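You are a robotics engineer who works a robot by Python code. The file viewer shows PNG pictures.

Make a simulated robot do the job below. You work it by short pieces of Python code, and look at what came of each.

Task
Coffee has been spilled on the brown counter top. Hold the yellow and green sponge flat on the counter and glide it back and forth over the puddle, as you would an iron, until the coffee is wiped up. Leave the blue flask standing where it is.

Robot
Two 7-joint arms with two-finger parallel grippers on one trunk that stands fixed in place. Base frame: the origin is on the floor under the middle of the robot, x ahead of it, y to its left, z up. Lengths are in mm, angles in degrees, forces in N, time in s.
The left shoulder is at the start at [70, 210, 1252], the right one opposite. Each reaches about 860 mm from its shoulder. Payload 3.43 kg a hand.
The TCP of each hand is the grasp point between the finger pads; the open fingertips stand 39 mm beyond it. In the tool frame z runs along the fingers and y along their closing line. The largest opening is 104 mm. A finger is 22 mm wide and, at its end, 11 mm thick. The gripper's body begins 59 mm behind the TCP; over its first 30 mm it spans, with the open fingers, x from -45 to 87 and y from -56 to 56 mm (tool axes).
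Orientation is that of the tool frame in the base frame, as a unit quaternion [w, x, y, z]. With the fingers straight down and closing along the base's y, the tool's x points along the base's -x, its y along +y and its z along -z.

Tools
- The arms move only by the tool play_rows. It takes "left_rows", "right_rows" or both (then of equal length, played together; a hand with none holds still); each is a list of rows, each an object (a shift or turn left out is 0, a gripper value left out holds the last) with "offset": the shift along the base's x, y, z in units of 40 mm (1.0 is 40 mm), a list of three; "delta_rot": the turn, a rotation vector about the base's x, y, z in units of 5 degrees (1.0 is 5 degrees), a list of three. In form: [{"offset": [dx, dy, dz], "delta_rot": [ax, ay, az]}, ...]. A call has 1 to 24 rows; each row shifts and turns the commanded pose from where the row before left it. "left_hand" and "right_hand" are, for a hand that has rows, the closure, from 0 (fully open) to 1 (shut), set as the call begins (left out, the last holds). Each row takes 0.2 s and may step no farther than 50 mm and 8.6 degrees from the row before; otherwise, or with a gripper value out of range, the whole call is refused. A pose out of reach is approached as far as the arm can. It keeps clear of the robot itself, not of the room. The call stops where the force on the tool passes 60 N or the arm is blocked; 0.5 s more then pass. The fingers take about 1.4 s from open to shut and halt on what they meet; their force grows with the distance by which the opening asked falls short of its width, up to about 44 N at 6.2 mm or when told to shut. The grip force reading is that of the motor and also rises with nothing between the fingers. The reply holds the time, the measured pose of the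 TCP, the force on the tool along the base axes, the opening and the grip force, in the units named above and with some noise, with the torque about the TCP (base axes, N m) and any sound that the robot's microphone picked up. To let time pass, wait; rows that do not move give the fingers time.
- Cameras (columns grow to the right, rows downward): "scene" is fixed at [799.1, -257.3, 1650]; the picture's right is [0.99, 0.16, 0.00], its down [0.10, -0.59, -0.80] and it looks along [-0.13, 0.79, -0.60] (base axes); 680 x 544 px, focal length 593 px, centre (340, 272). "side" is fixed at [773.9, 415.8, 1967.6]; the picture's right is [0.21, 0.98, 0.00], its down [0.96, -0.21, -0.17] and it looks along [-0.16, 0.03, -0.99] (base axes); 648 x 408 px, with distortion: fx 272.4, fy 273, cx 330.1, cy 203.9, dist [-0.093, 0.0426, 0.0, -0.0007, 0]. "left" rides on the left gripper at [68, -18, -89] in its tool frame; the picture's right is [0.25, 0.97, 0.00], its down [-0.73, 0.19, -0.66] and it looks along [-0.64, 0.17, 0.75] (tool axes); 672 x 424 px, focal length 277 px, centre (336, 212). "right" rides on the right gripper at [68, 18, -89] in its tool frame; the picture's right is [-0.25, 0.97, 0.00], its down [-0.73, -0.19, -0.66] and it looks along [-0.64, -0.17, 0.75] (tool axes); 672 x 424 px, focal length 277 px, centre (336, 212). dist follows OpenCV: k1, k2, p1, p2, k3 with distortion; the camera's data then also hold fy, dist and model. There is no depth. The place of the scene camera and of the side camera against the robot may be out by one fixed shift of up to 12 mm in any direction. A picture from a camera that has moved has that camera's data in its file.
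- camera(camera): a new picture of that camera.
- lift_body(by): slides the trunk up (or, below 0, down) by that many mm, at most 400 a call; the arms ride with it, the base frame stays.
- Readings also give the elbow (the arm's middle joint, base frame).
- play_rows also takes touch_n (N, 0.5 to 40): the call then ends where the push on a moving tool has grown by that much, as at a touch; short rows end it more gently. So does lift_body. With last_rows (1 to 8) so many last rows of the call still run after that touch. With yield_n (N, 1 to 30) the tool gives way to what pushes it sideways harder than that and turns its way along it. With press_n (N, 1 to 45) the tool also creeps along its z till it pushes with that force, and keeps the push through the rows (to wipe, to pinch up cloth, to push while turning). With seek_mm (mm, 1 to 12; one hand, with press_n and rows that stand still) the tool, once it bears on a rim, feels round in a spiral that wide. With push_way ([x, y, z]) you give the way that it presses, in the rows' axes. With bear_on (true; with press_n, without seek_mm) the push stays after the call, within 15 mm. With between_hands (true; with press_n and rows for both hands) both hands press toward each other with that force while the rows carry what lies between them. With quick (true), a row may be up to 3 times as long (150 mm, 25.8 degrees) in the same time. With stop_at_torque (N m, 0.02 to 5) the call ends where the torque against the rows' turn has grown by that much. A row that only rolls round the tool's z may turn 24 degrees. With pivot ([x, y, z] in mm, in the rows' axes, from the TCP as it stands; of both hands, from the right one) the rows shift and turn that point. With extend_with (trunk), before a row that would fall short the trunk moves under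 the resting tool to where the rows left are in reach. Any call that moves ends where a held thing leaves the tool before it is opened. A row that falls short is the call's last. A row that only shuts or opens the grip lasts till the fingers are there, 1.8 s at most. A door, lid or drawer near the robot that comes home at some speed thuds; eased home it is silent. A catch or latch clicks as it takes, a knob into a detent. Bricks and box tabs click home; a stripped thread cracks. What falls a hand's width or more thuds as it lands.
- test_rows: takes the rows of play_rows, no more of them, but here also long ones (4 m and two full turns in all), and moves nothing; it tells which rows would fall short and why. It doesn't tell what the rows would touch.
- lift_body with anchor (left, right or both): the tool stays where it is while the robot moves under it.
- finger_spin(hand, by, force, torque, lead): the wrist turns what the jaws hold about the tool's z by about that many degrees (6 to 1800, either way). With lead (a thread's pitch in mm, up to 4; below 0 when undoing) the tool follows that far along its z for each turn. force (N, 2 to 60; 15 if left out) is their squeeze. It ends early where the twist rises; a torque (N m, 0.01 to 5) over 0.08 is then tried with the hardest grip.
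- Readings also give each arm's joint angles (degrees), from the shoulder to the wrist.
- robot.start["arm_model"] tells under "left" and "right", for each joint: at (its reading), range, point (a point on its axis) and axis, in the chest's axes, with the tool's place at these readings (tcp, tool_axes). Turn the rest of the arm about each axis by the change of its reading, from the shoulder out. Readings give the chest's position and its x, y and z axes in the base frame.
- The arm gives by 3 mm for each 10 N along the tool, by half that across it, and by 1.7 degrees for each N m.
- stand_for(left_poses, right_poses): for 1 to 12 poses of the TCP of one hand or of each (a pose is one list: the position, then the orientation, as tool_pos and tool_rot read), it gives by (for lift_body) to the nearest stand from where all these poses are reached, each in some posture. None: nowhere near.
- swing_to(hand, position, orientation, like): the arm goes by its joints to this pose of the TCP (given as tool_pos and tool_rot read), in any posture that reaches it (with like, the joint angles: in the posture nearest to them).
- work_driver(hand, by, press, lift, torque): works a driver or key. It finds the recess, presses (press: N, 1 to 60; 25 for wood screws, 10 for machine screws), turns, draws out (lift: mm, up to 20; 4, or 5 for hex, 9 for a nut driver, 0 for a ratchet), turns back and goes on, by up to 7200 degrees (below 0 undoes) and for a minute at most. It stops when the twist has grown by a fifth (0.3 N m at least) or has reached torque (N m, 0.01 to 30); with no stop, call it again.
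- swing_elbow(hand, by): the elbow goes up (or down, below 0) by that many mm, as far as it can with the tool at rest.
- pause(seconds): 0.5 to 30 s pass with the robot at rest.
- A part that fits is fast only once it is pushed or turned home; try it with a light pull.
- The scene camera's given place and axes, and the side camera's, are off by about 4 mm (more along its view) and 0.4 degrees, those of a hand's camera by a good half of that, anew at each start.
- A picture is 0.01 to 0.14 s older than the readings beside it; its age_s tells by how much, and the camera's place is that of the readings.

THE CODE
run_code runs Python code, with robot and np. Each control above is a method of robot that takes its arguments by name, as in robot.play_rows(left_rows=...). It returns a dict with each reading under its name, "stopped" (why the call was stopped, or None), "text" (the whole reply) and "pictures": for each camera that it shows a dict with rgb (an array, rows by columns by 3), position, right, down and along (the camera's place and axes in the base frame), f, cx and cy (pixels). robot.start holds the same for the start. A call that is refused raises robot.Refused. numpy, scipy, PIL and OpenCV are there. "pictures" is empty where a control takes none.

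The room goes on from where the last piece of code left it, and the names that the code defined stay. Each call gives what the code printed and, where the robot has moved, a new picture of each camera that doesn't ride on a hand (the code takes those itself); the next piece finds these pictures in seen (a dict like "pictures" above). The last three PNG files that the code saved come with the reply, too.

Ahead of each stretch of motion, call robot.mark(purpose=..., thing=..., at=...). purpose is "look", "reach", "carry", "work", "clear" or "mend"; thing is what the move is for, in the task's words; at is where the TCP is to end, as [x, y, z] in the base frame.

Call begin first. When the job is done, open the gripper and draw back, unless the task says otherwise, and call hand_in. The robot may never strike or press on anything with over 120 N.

Request:
begin()

```text
The code runs in /workdir/runs/start0.
clock: 0.0
left_tool_pos: [389.5, 478.0, 1186.0]
left_tool_rot: [-0.001, 0.0, 1.0, 0.0]
left_contact_force: [-0.3, 0.4, 0.6]
left_wrist_torque: [-0.03, -0.01, -0.01]
left_gripper_width: 104.1
left_finger_force: 0.1
left_joint angles: [-11.2, 131.3, 8.9, 103.2, -73.5, 37.6, 116.5]
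left_elbow: [146.6, 472.8, 1481.7]
right_tool_pos: [510.8, 58.3, 1185.4]
right_tool_rot: [-0.001, 0.0, 1.0, -0.001]
right_contact_force: [-0.3, -0.2, 0.0]
right_wrist_torque: [0.0, 0.0, 0.0]
right_gripper_width: 103.8
right_finger_force: 0.0
right_joint angles: [142.1, -12.9, -139.6, 82.4, -28.9, 56.9, -165.2]
right_elbow: [298.2, -110.0, 1509.0]
trunk travel left (down, up): [-747.0, 193.0]
chest position: [3.2, 3.6, 1250.7]
chest axes: [[1.0, 0.0, -0.0033], [0.0, 1.0, -0.0024], [0.0033, 0.0024, 1.0]]
at 0 s; pictures: scene, side
```

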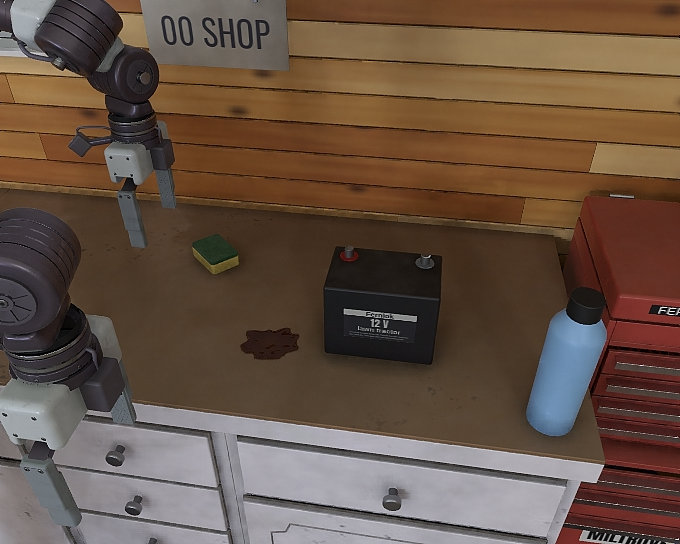

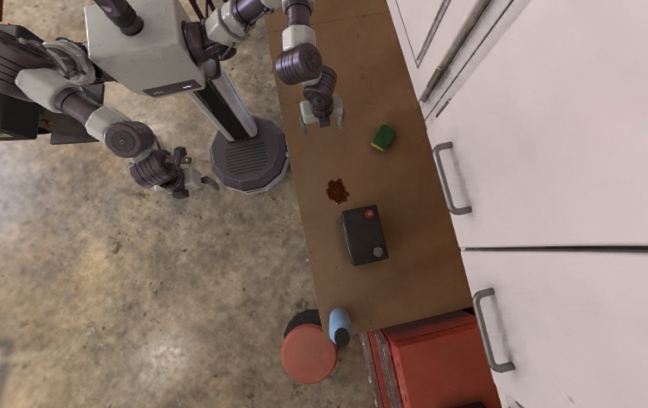

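```python
from PIL import Image
import cv2
S=robot.start
print(S.keys())
for k,v in S['pictures'].items():
    print(k,{a:b for a,b in v.items() if a!='rgb'})
print(S['arm_model'])
def save(img,name,box=None,scale=1):
    im=Image.fromarray(np.asarray(img).astype(np.uint8))
    if box: im=im.crop(box)
    if scale!=1: im=im.resize((int(im.width*scale),int(im.height*scale)),Image.BICUBIC)
    im.save(name)
save(S['pictures']['scene']['rgb'],'a.png',(170,210,350,390),6)
save(S['pictures']['side']['rgb'],'b.png',(300,100,430,230),8)
L=robot.camera(camera='left')
print({a:b for a,b in L['pictures']['left'].items() if a!='rgb'})
save(L['pictures']['left']['rgb'],'c.png',None,2)
```

```text
dict_keys(['stopped', 'text', 'clock', 'left_tool_pos', 'left_tool_rot', 'left_contact_force', 'left_wrist_torque', 'left_gripper_width', 'left_finger_force', 'left_joint angles', 'left_elbow', 'right_tool_pos', 'right_tool_rot', 'right_contact_force', 'right_wrist_torque', 'right_gripper_width', 'right_finger_force', 'right_joint angles', 'right_elbow', 'trunk travel left (down, up)', 'chest position', 'chest axes', 'pictures', 'arm_model'])
scene {'position': array([ 799.1, -257.3, 1650. ]), 'right': array([0.987 , 0.1606, 0.    ]), 'down': array([ 0.0968, -0.5949, -0.7979]), 'along': array([-0.1282,  0.7876, -0.6027]), 'f': 593.3, 'cx': 340.0, 'cy': 272.0, 'age_s': 0.071}
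right {'position': array([ 443. ,   76.3, 1273.8]), 'right': array([ 0.2519,  0.9678, -0.0026]), 'down': array([ 0.7313, -0.1886,  0.6555]), 'along': array([ 0.6338, -0.1669, -0.7552]), 'f': 277.2, 'cx': 336.0, 'cy': 212.0, 'age_s': 0.08}
left {'position': array([ 321.9,  461.6, 1274.3]), 'right': array([-0.2522,  0.9677, -0.0014]), 'down': array([0.7301, 0.1912, 0.6561]), 'along': array([ 0.6351,  0.1645, -0.7547]), 'f': 277.2, 'cx': 336.0, 'cy': 212.0, 'age_s': 0.07}
side {'position': array([ 773.9,  415.8, 1967.6]), 'right': array([0.2089, 0.9779, 0.    ]), 'down': array([ 0.9642, -0.206 , -0.1668]), 'along': array([-0.1631,  0.0348, -0.986 ]), 'f': 272.4, 'cx': 330.1, 'cy': 203.9, 'fy': 273.0, 'dist': array([-0.093 ,  0.0426,  0.    , -0.0007,  0.    ]), 'model': 'radial', 'age_s': 0.063}
{'left': {'at': [-11.16, 131.28, 8.9, 103.25, -73.49, 37.62, 116.46], 'range': [[-66.0, 170.0], [-23.0, 147.0], [-147.0, 147.0], [2.0, 144.0], [-84.0, 84.0], [-115.0, 115.0], [-172.0, 172.0]], 'point': [[65.9, 135.9, 0.8], [65.9, 206.5, 1.0], [79.2, 286.4, 70.2], [140.5, 469.8, 229.4], [360.2, 430.7, 198.7], [381.1, 472.3, 139.0], [381.4, 472.6, 84.0]], 'axis': [[0.0, -1.0, -0.0024], [0.9817, 0.0005, -0.1903], [-0.1255, -0.7499, -0.6495], [0.0106, 0.6536, -0.7568], [-0.3495, -0.7066, -0.6152], [-0.8952, 0.4456, -0.0032], [-0.0056, -0.004, 1.0]], 'slides': [False, False, False, False, False, False, False], 'tcp': [382.2, 473.1, -60.5], 'tool_axes': [[-1.0, 0.0001, -0.0056], [0.0, 1.0, 0.004], [0.0056, 0.004, -1.0]]}, 'right': {'at': [142.12, -12.95, -139.64, 82.43, -28.9, 56.91, -165.21], 'range': [[-66.0, 170.0], [-23.0, 147.0], [-147.0, 147.0], [2.0, 144.0], [-84.0, 84.0], [-115.0, 115.0], [-172.0, 172.0]], 'point': [[65.9, -141.8, 0.1], [65.9, -212.5, 0.0], [129.4, -188.8, 82.2],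 [293.1, -114.4, 256.5], [440.2, 36.2, 176.5], [501.8, 52.5, 135.6], [502.1, 52.7, 80.6]], 'axis': [[0.0, -1.0, -0.0024], [0.7913, 0.0015, -0.6114], [0.5959, 0.2223, 0.7717], [-0.6168, 0.742, 0.2626], [0.5229, 0.137, 0.8413], [-0.2557, 0.9668, 0.0015], [0.0058, 0.0031, -1.0]], 'slides': [False, False, False, False, False, False, False], 'tcp': [502.9, 53.1, -63.9], 'tool_axes': [[-1.0, -0.0004, -0.0058], [-0.0005, 1.0, 0.003], [0.0058, 0.0031, -1.0]]}}
{'position': array([ 321.9,  461.6, 1274.3]), 'right': array([-0.2522,  0.9677, -0.0014]), 'down': array([0.7301, 0.1912, 0.6561]), 'along': array([ 0.6351,  0.1645, -0.7547]), 'f': 277.2, 'cx': 336.0, 'cy': 212.0, 'age_s': 0.07}
at 0 s; pictures: a.png, b.png, c.png
```

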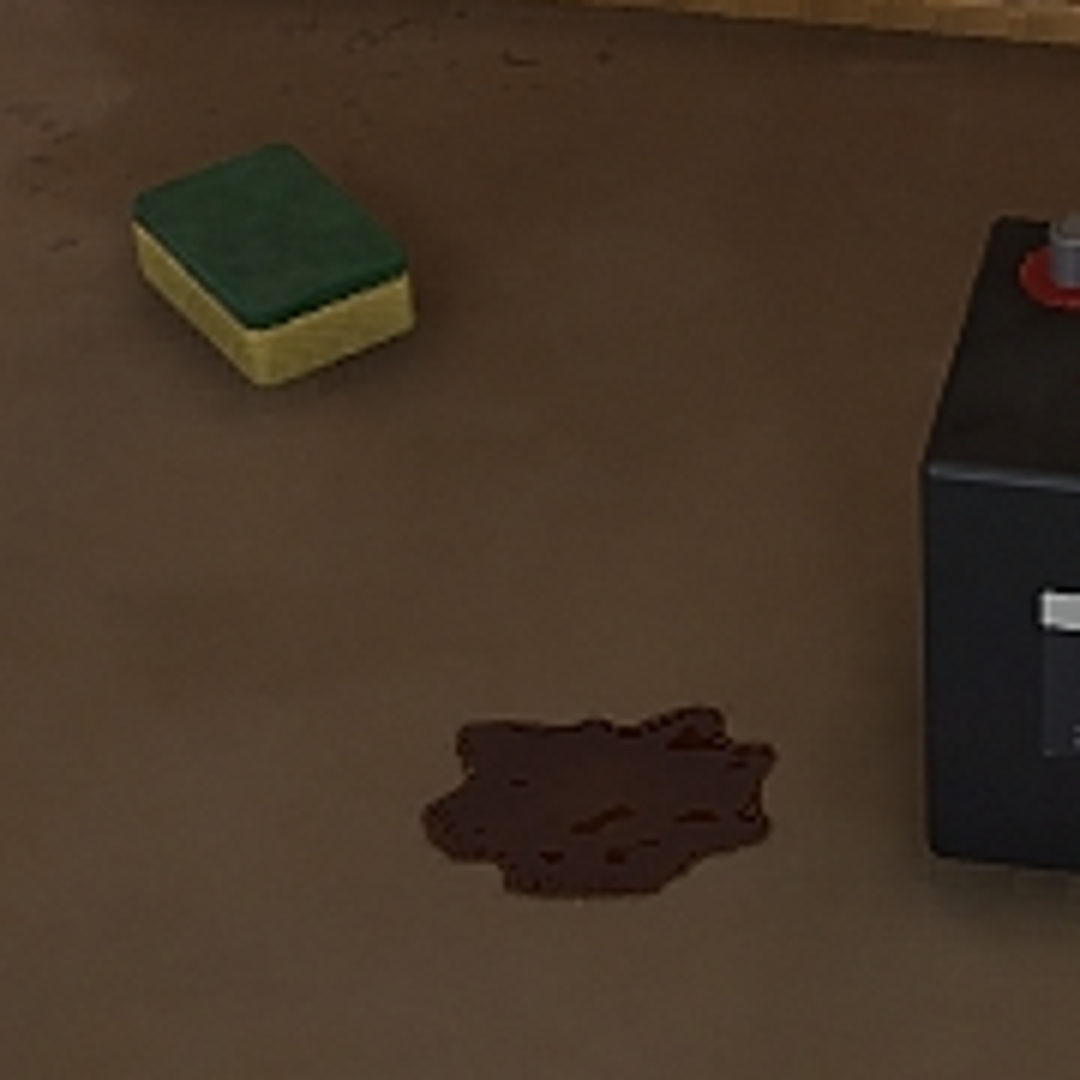

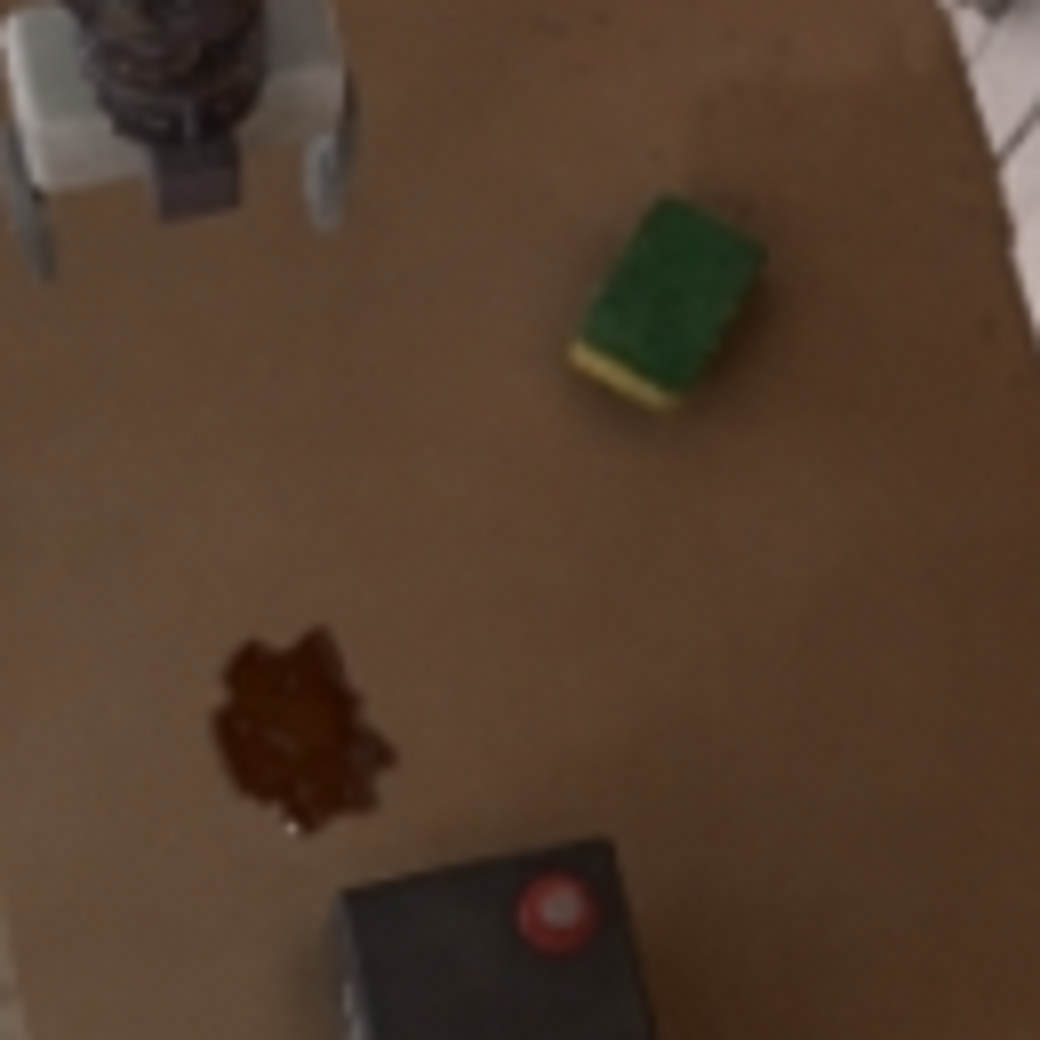

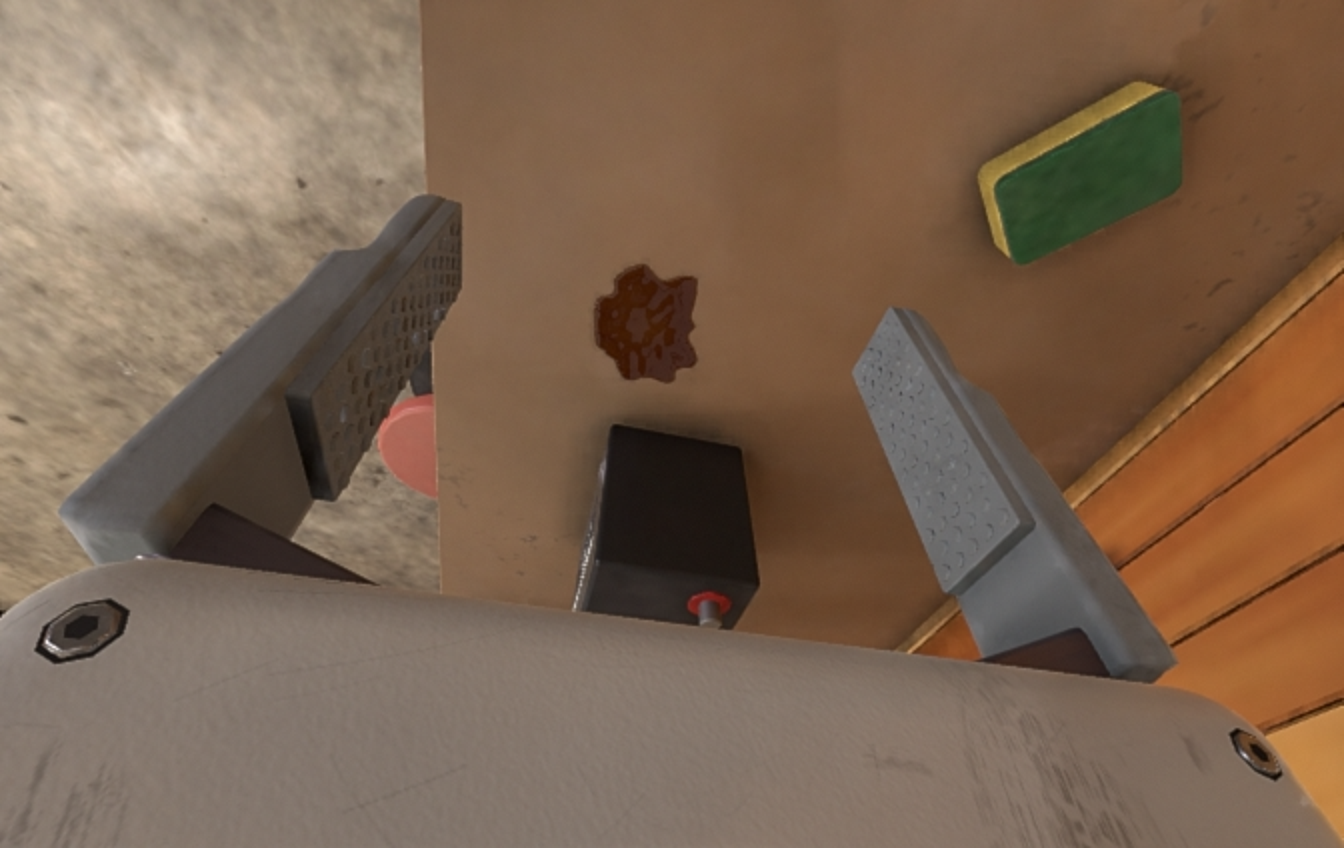

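```python
P0=S['pictures']; P0['left']=L['pictures']['left']
def ray(c,u,v):
    if 'dist' in c:
        K=np.array([[c['f'],0,c['cx']],[0,c['fy'],c['cy']],[0,0,1.]])
        x,y=cv2.undistortPoints(np.array([[[u,v]]],float),K,np.array(c['dist']))[0,0]
    else:
        x=(u-c['cx'])/c['f']; y=(v-c['cy'])/c['f']
    d=np.array(c['along'])+x*np.array(c['right'])+y*np.array(c['down'])
    return np.array(c['position'],float),d/np.linalg.norm(d)
def proj(c,p):
    d=np.array(p,float)-c['position']
    x=d@c['right']/(d@c['along']); y=d@c['down']/(d@c['along'])
    if 'dist' in c:
        k1,k2,p1,p2,k3=c['dist']; r2=x*x+y*y; s=1+k1*r2+k2*r2*r2+k3*r2**3
        x,y=x*s+2*p1*x*y+p2*(r2+2*x*x),y*s+p1*(r2+2*y*y)+2*p2*x*y
        return np.array([c['cx']+c['f']*x,c['cy']+c['fy']*y])
    return np.array([c['cx']+c['f']*x,c['cy']+c['f']*y])
def tri(obs):
    A=np.zeros((3,3));b=np.zeros(3);R=[ray(*o) for o in obs]
    for o,d in R:
        M=np.eye(3)-np.outer(d,d);A+=M;b+=M@o
    p=np.linalg.solve(A,b)
    return p.round(1),[round(float(np.linalg.norm(np.cross(p-o,d))),1) for o,d in R]
def onz(c,u,v,z):
    o,d=ray(c,u,v);return (o+d*(z-o[2])/d[2]).round(1)
sc=lambda u,v:(P0['scene'],170+u/6,210+v/6)
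sd=lambda u,v:(P0['side'],300+u/8,100+v/8)
lf=lambda u,v:(P0['left'],u/2,v/2)
print('sponge top corners')
print('near (low y)',tri([sc(252,322),sd(578,338),lf(995,180)]))
print('high x',tri([sc(412,262),sd(683,395),lf(1018,268)]))
print('far',tri([sc(280,140),sd(768,248),lf(1184,190)]))
print('low x',tri([sc(128,202),sd(668,192),lf(1178,88)]))
print('battery red terminal',tri([(P0['scene'],349,249),sd(562,905)]))
print('battery bottom near left',tri([sc(932,852),lf(612,425)]))
print('battery top near left',tri([sc(925,467),lf(597,562),sd(343,890)]))
print('battery top far left',tri([sc(1000,218),lf(758,584),sd(610,840)]))
print('puddle',tri([sc(462,728),sd(322,628),lf(696,279)]))
print('puddle',tri([sc(712,710),sd(397,757),lf(696,362)]))
print('puddle',tri([sc(772,750),sd(375,808),lf(672,381)]))
print('puddle',tri([sc(768,835),sd(305,830),lf(628,378)]))
save(P0['left']['rgb'],'a.png',(470,20,610,150),7)
save(P0['left']['rgb'],'b.png',(270,110,400,240),7)
save(P0['side']['rgb'],'c.png',None,2)
```

```text
sponge top corners
near (low y) (array([381.3, 676.9, 921.8]), [3.4, 6.7, 3.7])
high x (array([424.6, 722.1, 923.9]), [2.4, 5.5, 5.0])
far (array([356. , 783.7, 927.7]), [2.6, 6.3, 5.1])
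low x (array([313. , 741.5, 922.8]), [3.2, 6.4, 4.0])
battery red terminal (array([ 681.6,  572.2, 1066.6]), [1.8, 1.8])
battery bottom near left (array([652.1, 490.4, 897.3]), [1.9, 1.9])
battery top near left (array([ 653.2,  489.3, 1043.4]), [1.9, 3.9, 3.9])
battery top far left (array([ 653.9,  608.6, 1042.7]), [2.4, 4.7, 6.4])
puddle (array([499.6, 520.5, 894.7]), [2.7, 5.6, 5.1])
puddle (array([572.7, 542.8, 892.4]), [1.8, 5.0, 4.1])
puddle (array([595.8, 527.1, 893.4]), [2.1, 5.9, 5.2])
puddle (array([601.4, 490.3, 894. ]), [0.7, 5.2, 5.1])
at 0 s; pictures: a.png, b.png, c.png
```

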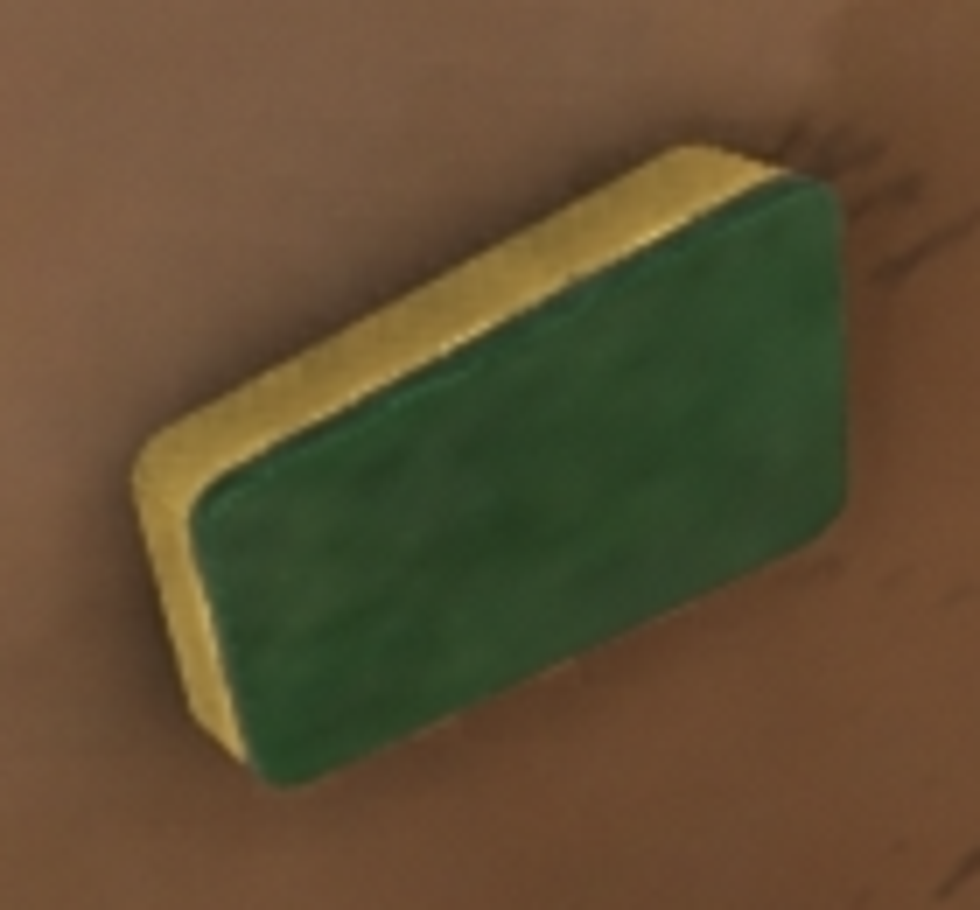

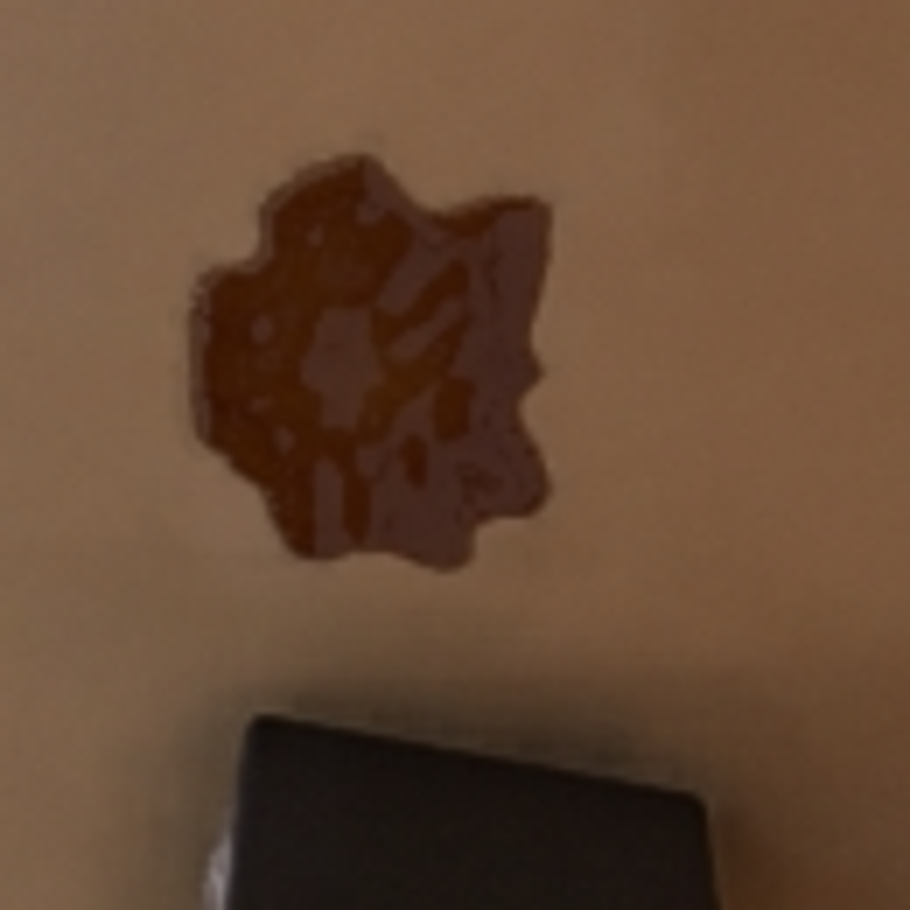

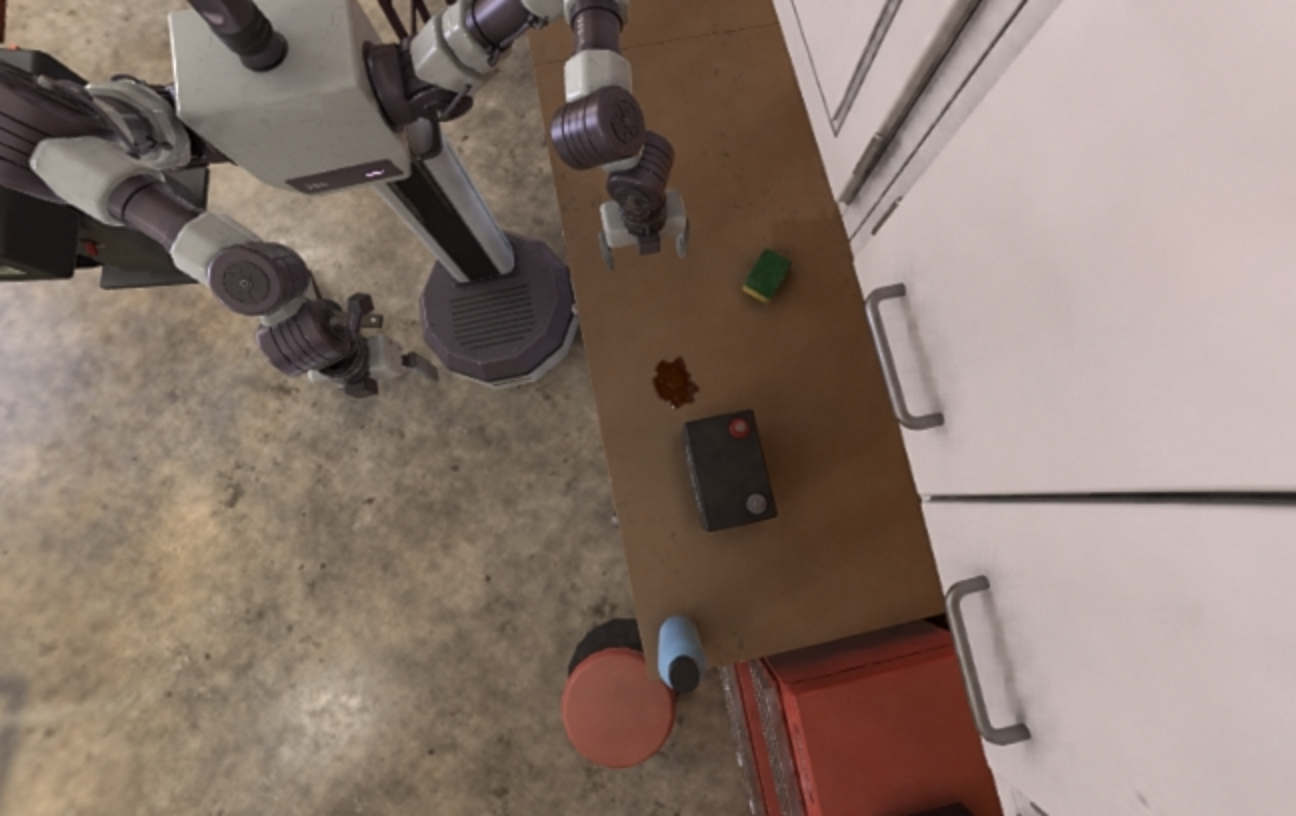

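```python
from scipy.spatial.transform import Rotation as Rot
def quat(yaw):
    r=Rot.from_euler('z',yaw,degrees=True)*Rot.from_quat([0,1,0,0])
    x,y,z,w=r.as_quat(); return [float(w),float(x),float(y),float(z)]
poses=[[369,733,942]+quat(-44),[369,733,1020]+quat(-44),[570,570,940]+quat(0),[570,430,940]+quat(0),[525,570,940]+quat(0),[525,430,940]+quat(0),[525,580,1000]+quat(0)]
print(robot.stand_for(left_poses=poses)['text'])
def row(d,rz=0,r=None):
    return {'offset':[float(a)/40 for a in d],'delta_rot':[float(a)/5 for a in (r if r is not None else (0,0,rz))]}
p=np.array(S['left_tool_pos']);rows=[];yaw=0
for q,y in [([369,733,1020],-44),([369,733,942],-44),([369,733,990],-44),([525,590,970],0),([525,590,940],0),([525,420,940],0),([572,420,940],0),([572,590,940],0)]:
    rows.append(row(np.array(q)-p,y-yaw));p=np.array(q,float);yaw=y
print(robot.test_rows(left_rows=rows)['text'])
print('wall base',onz(P0['scene'],300,213,894),onz(P0['scene'],500,232,894),onz(P0['left'],600,195,894))
print('front edge',onz(P0['scene'],300,422,894),onz(P0['left'],212,50,894))
for z in (1400,1500,1600): print('cab edge',z,onz(P0['side'],388,0,z),onz(P0['side'],460,248,z))
def ortho(c,z,x0,x1,y0,y1,s=3):
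    xs=np.arange(x0,x1,1/s);ys=np.arange(y1,y0,-1/s)
    X,Y=np.meshgrid(xs,ys);D=np.stack([X,Y,np.full_like(X,z)],-1)-c['position']
    x=D@c['right']/(D@c['along']);y=D@c['down']/(D@c['along']);fy=c['f']
    if 'dist' in c:
        k1,k2,p1,p2,k3=c['dist']; r2=x*x+y*y; k=1+k1*r2+k2*r2*r2
        x,y=x*k+2*p1*x*y+p2*(r2+2*x*x),y*k+p1*(r2+2*y*y)+2*p2*x*y; fy=c['fy']
    im=cv2.remap(np.ascontiguousarray(c['rgb']).astype(np.uint8),(c['cx']+c['f']*x-.5).astype(np.float32),(c['cy']+fy*y-.5).astype(np.float32),cv2.INTER_CUBIC)
    return im
def grid(im,x0,x1,y0,y1,s=3,st=20):
    im=im.copy()
    for x in range(int(np.ceil(x0/st)*st),x1,st):
        u=int((x-x0)*s); im[::3,u]=255; cv2.putText(im,str(x),(u+2,12),0,.4,(255,255,255))
    for y in range(int(np.ceil((y0+1)/st)*st),y1,st):
        v=int((y1-y)*s); im[v,::3]=255; cv2.putText(im,str(y),(2,v-2),0,.4,(255,255,255))
    return im
B=(290,450,650,810)
save(np.hstack([grid(ortho(P0[k],925,*B),*B) for k in ('left','scene','side')]),'a.png')
B=(480,680,420,620)
save(np.hstack([grid(ortho(P0[k],894,*B),*B) for k in ('left','scene','side')]),'b.png')
save(P0['right']['rgb'],'c.png',None,1.5)
```

```text
by: -100.0
left hand would fall short: row 5, 7, 8 (row 5: joint 1 at its end (1 is at the shoulder); short by 20.0 mm and 0.0 degrees; another posture of the arm reaches the last pose; with extend_with the robot looks for a place from which the rows are in reach)
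wall base [503.9 950.2 894. ] [980.1 942.3 894. ] [489.1 974.7 894. ]
front edge [639.1 331.4 894. ] [429.3 334.5 894. ]
cab edge 1400 [ 197.4  689.9 1400. ] [ 828.9  683.5 1400. ]
cab edge 1500 [ 299.   641.6 1500. ] [ 819.2  636.3 1500. ]
cab edge 1600 [ 400.6  593.3 1600. ] [ 809.5  589.1 1600. ]
at 0 s; pictures: scene, side, a.png, b.png, c.png
```

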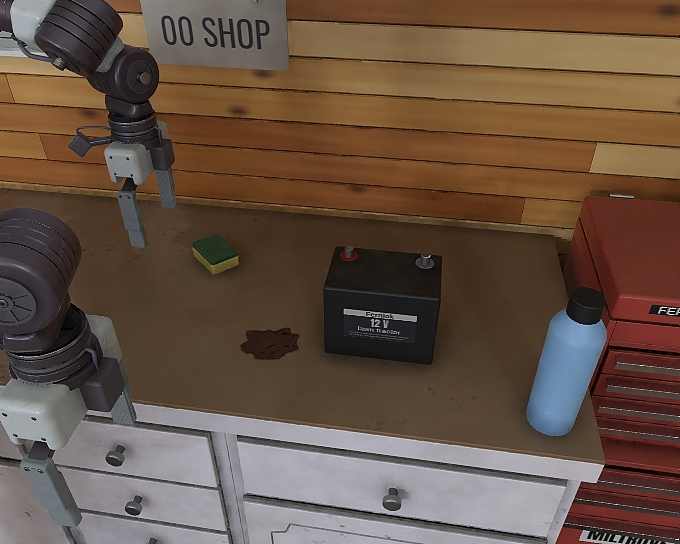

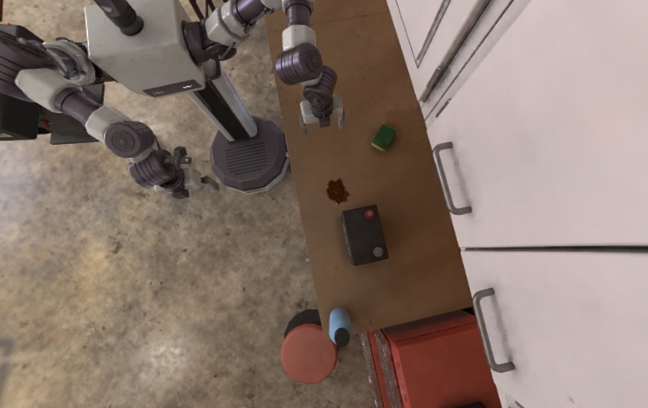

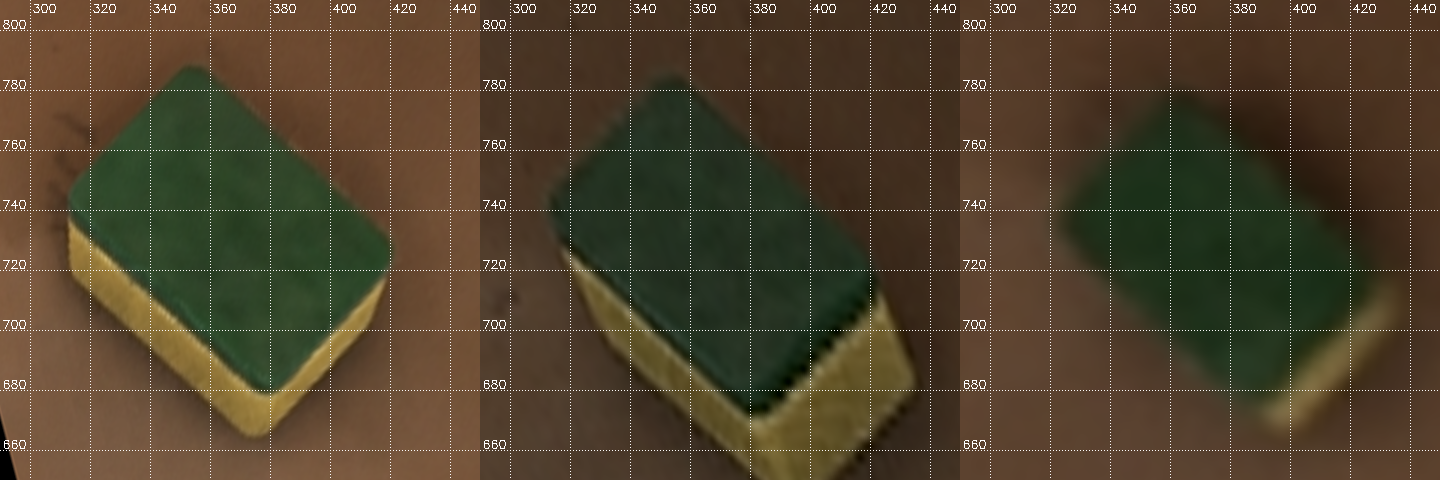

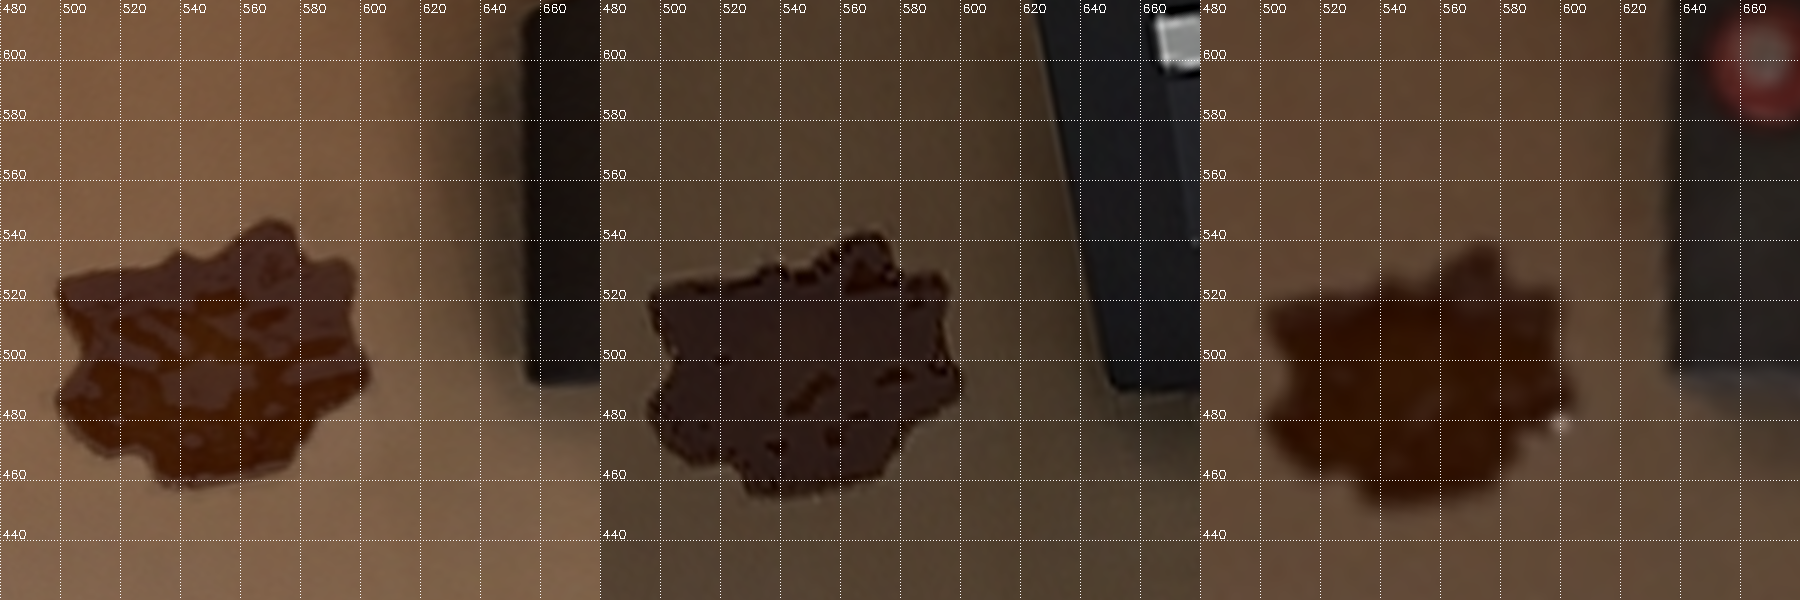

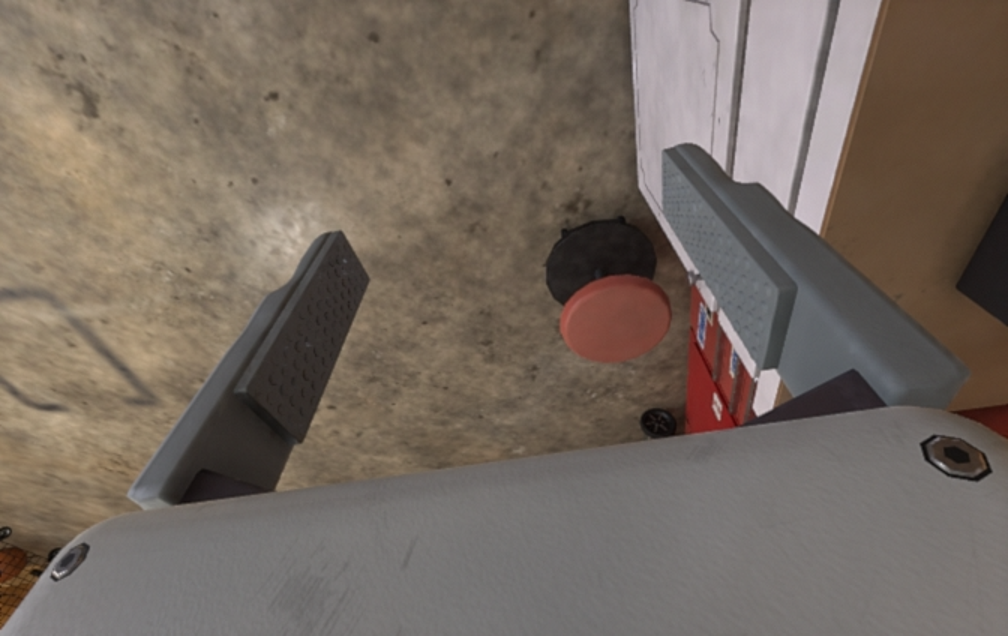

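```python
for dz in (100,140,180):
    p=np.array(S['left_tool_pos']);rows=[];yaw=0
    for q,y in [([367,734,1010],-44),([367,734,938],-44),([367,734,990],-44),([525,600,970],0),([525,600,935],0),([525,410,935],0),([580,410,935],0),([580,600,935],0),([580,600,1020],0),([367,734,990],-44),([367,734,1100],-44)]:
        q=np.array(q,float)+[0,0,dz]
        rows.append(row(q-p,y-yaw));p=q;yaw=y
    print(dz,robot.test_rows(left_rows=rows)['text'])
save(P0['scene']['rgb'],'a.png',(40,40,220,260),5)
# gripper's extent
for nm,pt in [('tcp',[389.5,478,1186]),('tip-',[389.5,478-57,1147]),('tip+',[389.5,478+57,1147]),('+x45',[434.5,478,1245]),('+x45 hi',[434.5,478,1290])]:
    print(nm,(proj(P0['scene'],pt)-[40,40])*5,(proj(P0['side'],pt)-[300,100])*8)
```

```text
100 left hand would fall short: row 8 (row 8: joint 1, 2 at its end (1 is at the shoulder); short by 22.0 mm and 0.0 degrees; another posture of the arm reaches the last pose; with extend_with the robot looks for a place from which the rows are in reach)
140 every row is in reach
180 left hand would fall short: row 8, 9, 10 (row 8: joint 2, 5 at its end (1 is at the shoulder); short by 118.0 mm and 0.0 degrees; another posture of the arm reaches the last pose; with extend_with the robot looks for a place from which the rows are in reach)
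tcp [568.38137022 812.16032915] [190.27833833 175.07652775]
tip- [ 515.47496333 1020.57100413] [ 54.02832362 247.17376154]
tip+ [661.14314169 827.99361026] [330.16447032 192.27570367]
+x45 [675.57612776 649.96298167] [212.36897745 213.05768609]
+x45 hi [649.04710901 507.17525696] [210.65566564 153.80265629]
at 0 s; pictures: scene, side, a.png
```

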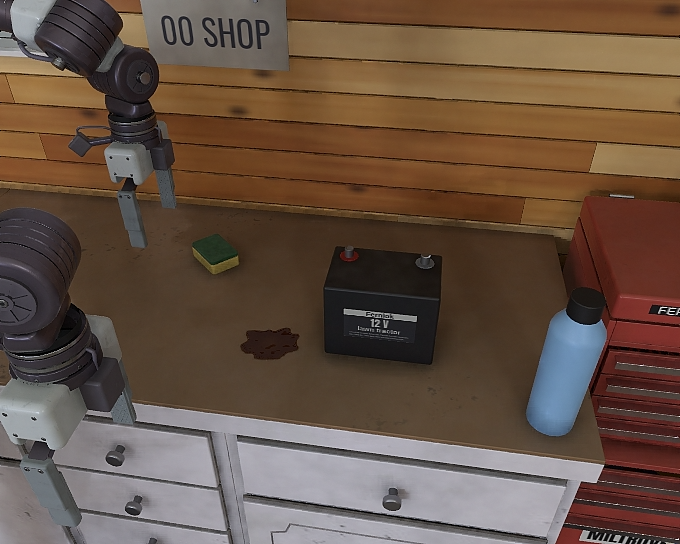

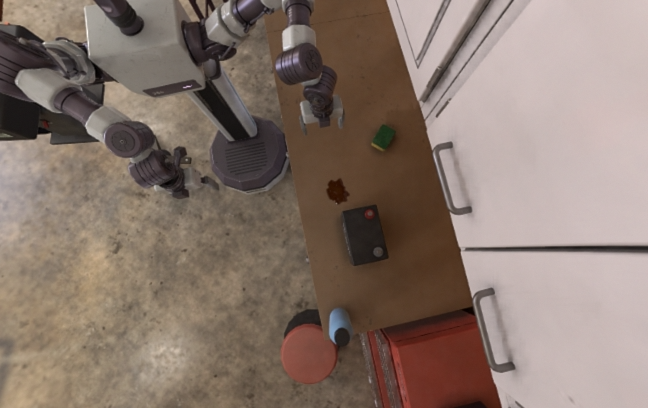

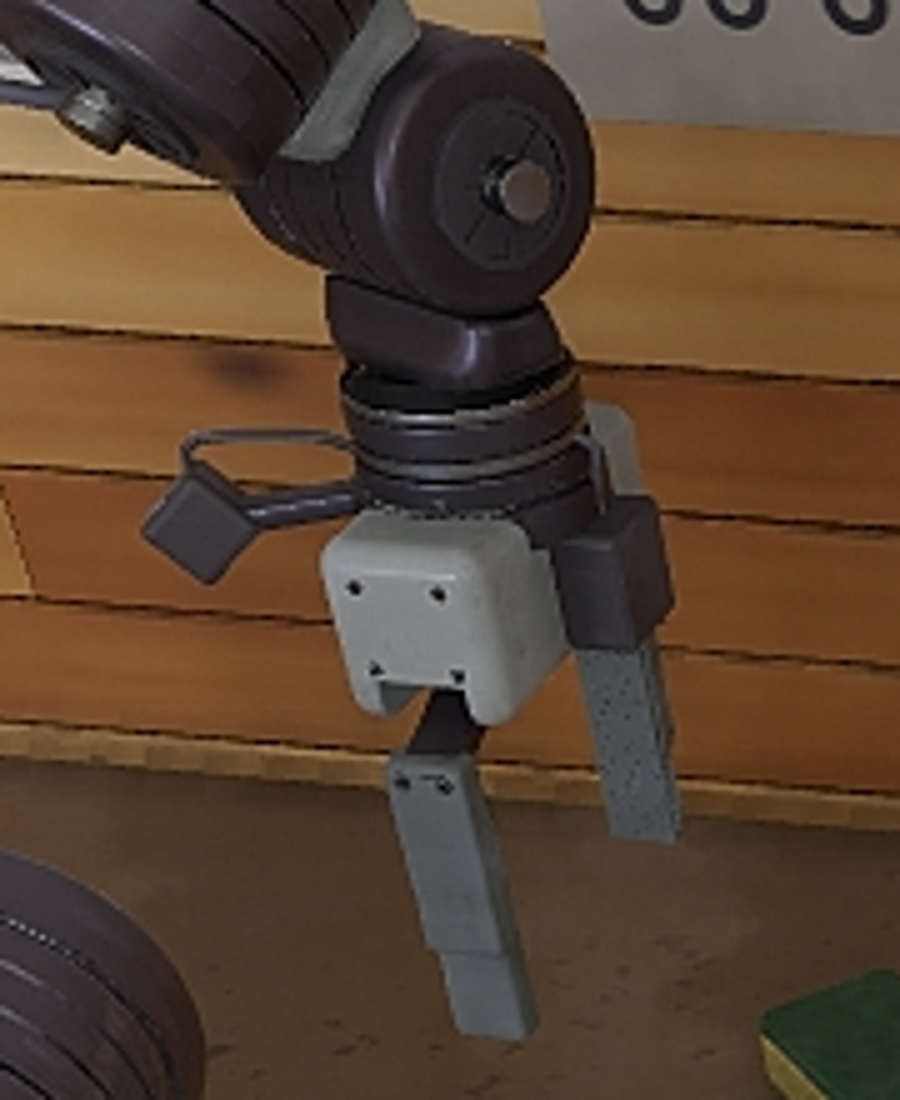

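```python
def show(r):
    print('stopped',r['stopped'])
    for k in ('clock','left_tool_pos','left_tool_rot','left_contact_force','left_wrist_torque','left_gripper_width','left_finger_force','left_joint angles','left_elbow','chest position'):
        print(k,r.get(k))
def Rof(q): return Rot.from_quat([q[1],q[2],q[3],q[0]])
def ease(n):
    t=np.linspace(0,1,n+1); return (1-np.cos(np.pi*t))/2
def line_rows(r,goal,yaw,n):
    d=np.array(goal,float)-np.array(r['left_tool_pos'])
    rv=(Rof(quat(yaw))*Rof(r['left_tool_rot']).inv()).as_rotvec(degrees=True)
    return [row(d*k,r=rv*k) for k in np.diff(ease(n))]
robot.mark(purpose='reach',thing='yellow and green sponge',at=[366.5,734,1000])
r=robot.lift_body(by=-140); show(r)
if r['stopped'] is None:
    rows=line_rows(r,[366.5,734,1000],-43.5,10)
    print(robot.test_rows(left_rows=rows)['text'])
    r=robot.play_rows(left_rows=rows,left_hand=0); show(r)
    H1=robot.camera(camera='left')['pictures']['left']
    save(H1['rgb'],'a.png',None,2)
    B=(290,450,650,810)
    save(np.hstack([grid(ortho(c,925,*B),*B) for c in (P0['left'],H1)]),'b.png')
```

```text
stopped None
clock 2.3
left_tool_pos [389.9, 478.1, 1047.0]
left_tool_rot [-0.001, 0.0, 1.0, -0.001]
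left_contact_force [0.3, 0.3, 0.2]
left_wrist_torque [-0.02, 0.01, 0.0]
left_gripper_width 104.1
left_finger_force 0.1
left_joint angles [-11.3, 131.3, 8.9, 103.1, -73.4, 37.7, 116.4]
left_elbow [150.3, 473.4, 1341.4]
chest position [3.5, 1.8, 1112.1]
every row is in reach
stopped None
clock 5.4
left_tool_pos [367.6, 734.2, 1001.5]
left_tool_rot [0.001, 0.373, 0.928, -0.002]
left_contact_force [0.9, -1.0, -0.8]
left_wrist_torque [-0.01, 0.01, 0.01]
left_gripper_width 104.1
left_finger_force 0.0
left_joint angles [-39.1, 129.7, -24.3, 47.0, -46.8, 67.4, 39.1]
left_elbow [231.0, 489.6, 1263.8]
chest position [3.2, 2.9, 1112.9]
at 5 s; pictures: scene, side, a.png, b.png
```

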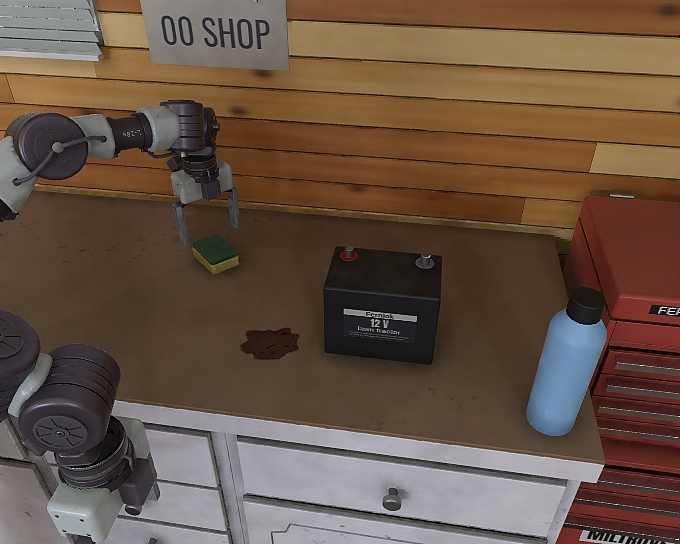

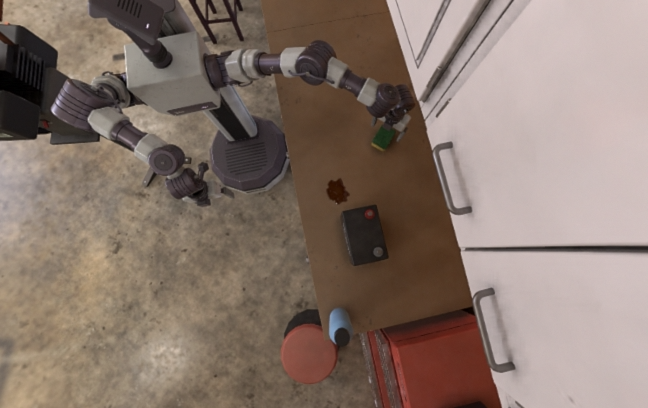

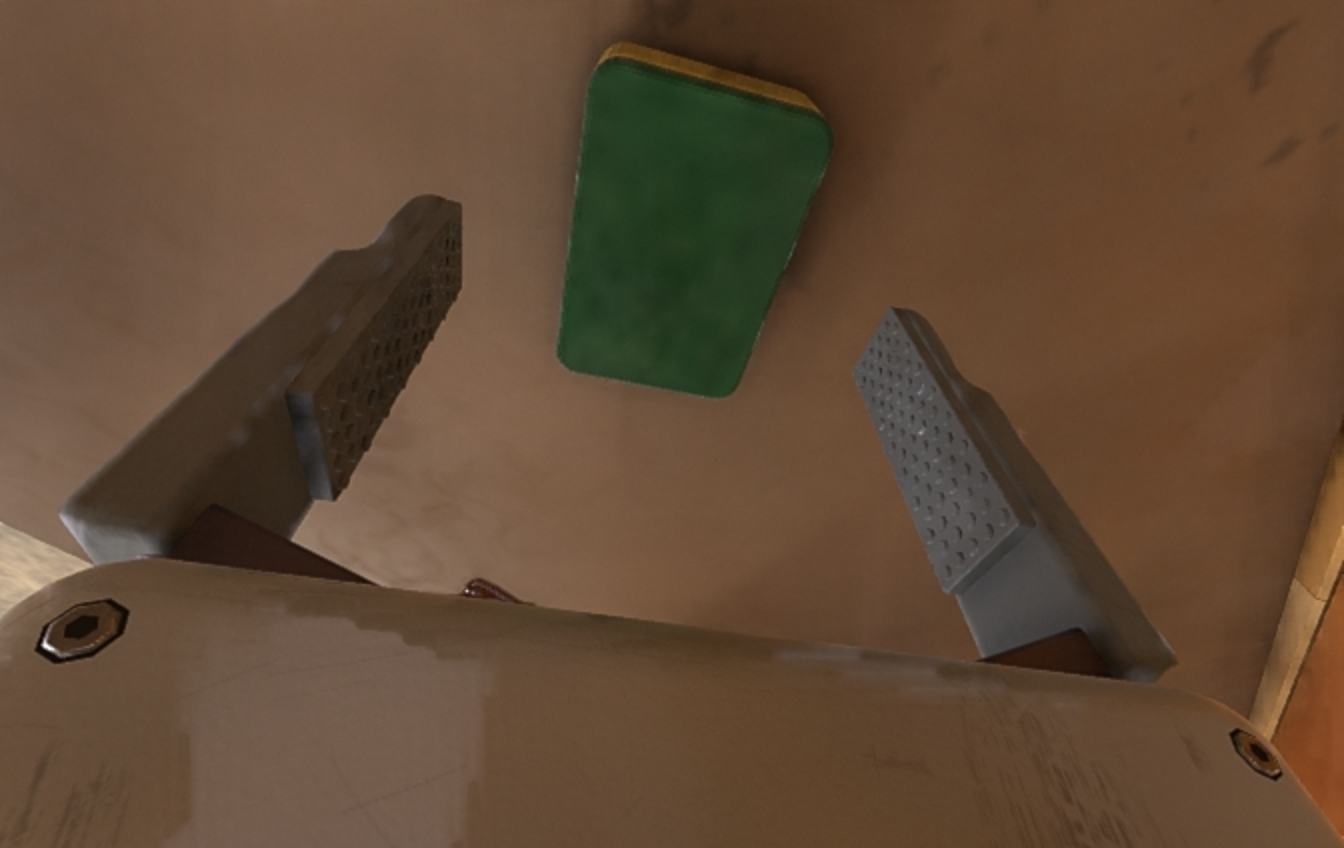

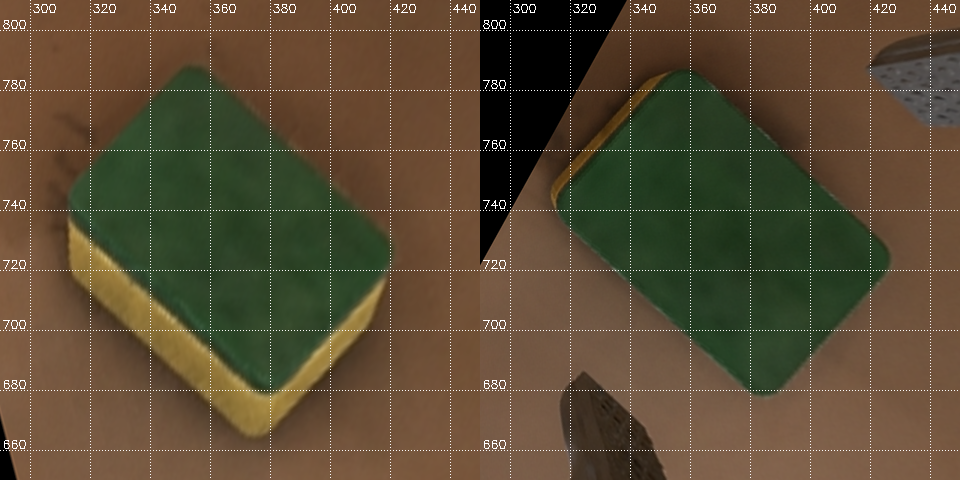

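```python
def green(c,box=None):
    im=np.asarray(c['rgb']).astype(int)
    m=((im[...,1]-im[...,0])>4).astype(np.uint8)
    if box is not None:
        mm=np.zeros_like(m);mm[box[1]:box[3],box[0]:box[2]]=1;m*=mm
    cs,_=cv2.findContours(m,cv2.RETR_EXTERNAL,cv2.CHAIN_APPROX_NONE)
    return max(cs,key=cv2.contourArea)[:,0]+.5
for z in (918,922,926,930):
    for nm,c,b in (('L0',P0['left'],(470,20,610,150)),('H1',H1,(260,10,425,210))):
        pts=np.array([onz(c,u,v,z)[:2] for u,v in green(c,b)],np.float32)
        print(z,nm,[np.round(a,1) for a in cv2.minAreaRect(pts)])
Rt=Rof(r['left_tool_rot']);tp=np.array(r['left_tool_pos'])
for pt in ([11,-52,39],[-11,-52,39],[11,52,39],[-11,52,39]):
    print(pt,proj(H1,tp+Rt.apply(pt))*2)
# counter marks seen from both
B=(280,560,780,960)
save(np.vstack([np.hstack([grid(ortho(c,z,*B,s=2),*B,s=2,st=40) for c in (P0['left'],H1,P0['scene'])]) for z in (894,)])*1.5,'a.png')
```

```text
918 L0 [array([367.1, 739.2]), array([67.4, 98.1]), np.float64(47.9)]
918 H1 [array([373.9, 731. ]), array([ 70.2, 102.3]), np.float64(47.5)]
922 L0 [array([366.5, 736.1]), array([66.6, 97. ]), np.float64(47.8)]
922 H1 [array([372.3, 731.9]), array([68.5, 99.9]), np.float64(47.5)]
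926 L0 [array([366., 733.]), array([65.9, 95.9]), np.float64(47.9)]
926 H1 [array([370.7, 732.8]), array([66.9, 97.5]), np.float64(47.7)]
930 L0 [array([365.5, 729.9]), array([65.1, 94.9]), np.float64(48.0)]
930 H1 [array([369. , 733.7]), array([65.2, 95.1]), np.float64(47.6)]
[11, -52, 39] [469.62132364 222.19271324]
[-11, -52, 39] [467.56964638 305.00992825]
[11, 52, 39] [878.84929831 323.29231999]
[-11, 52, 39] [841.0013704  388.10693354]
at 5 s; pictures: a.png
```

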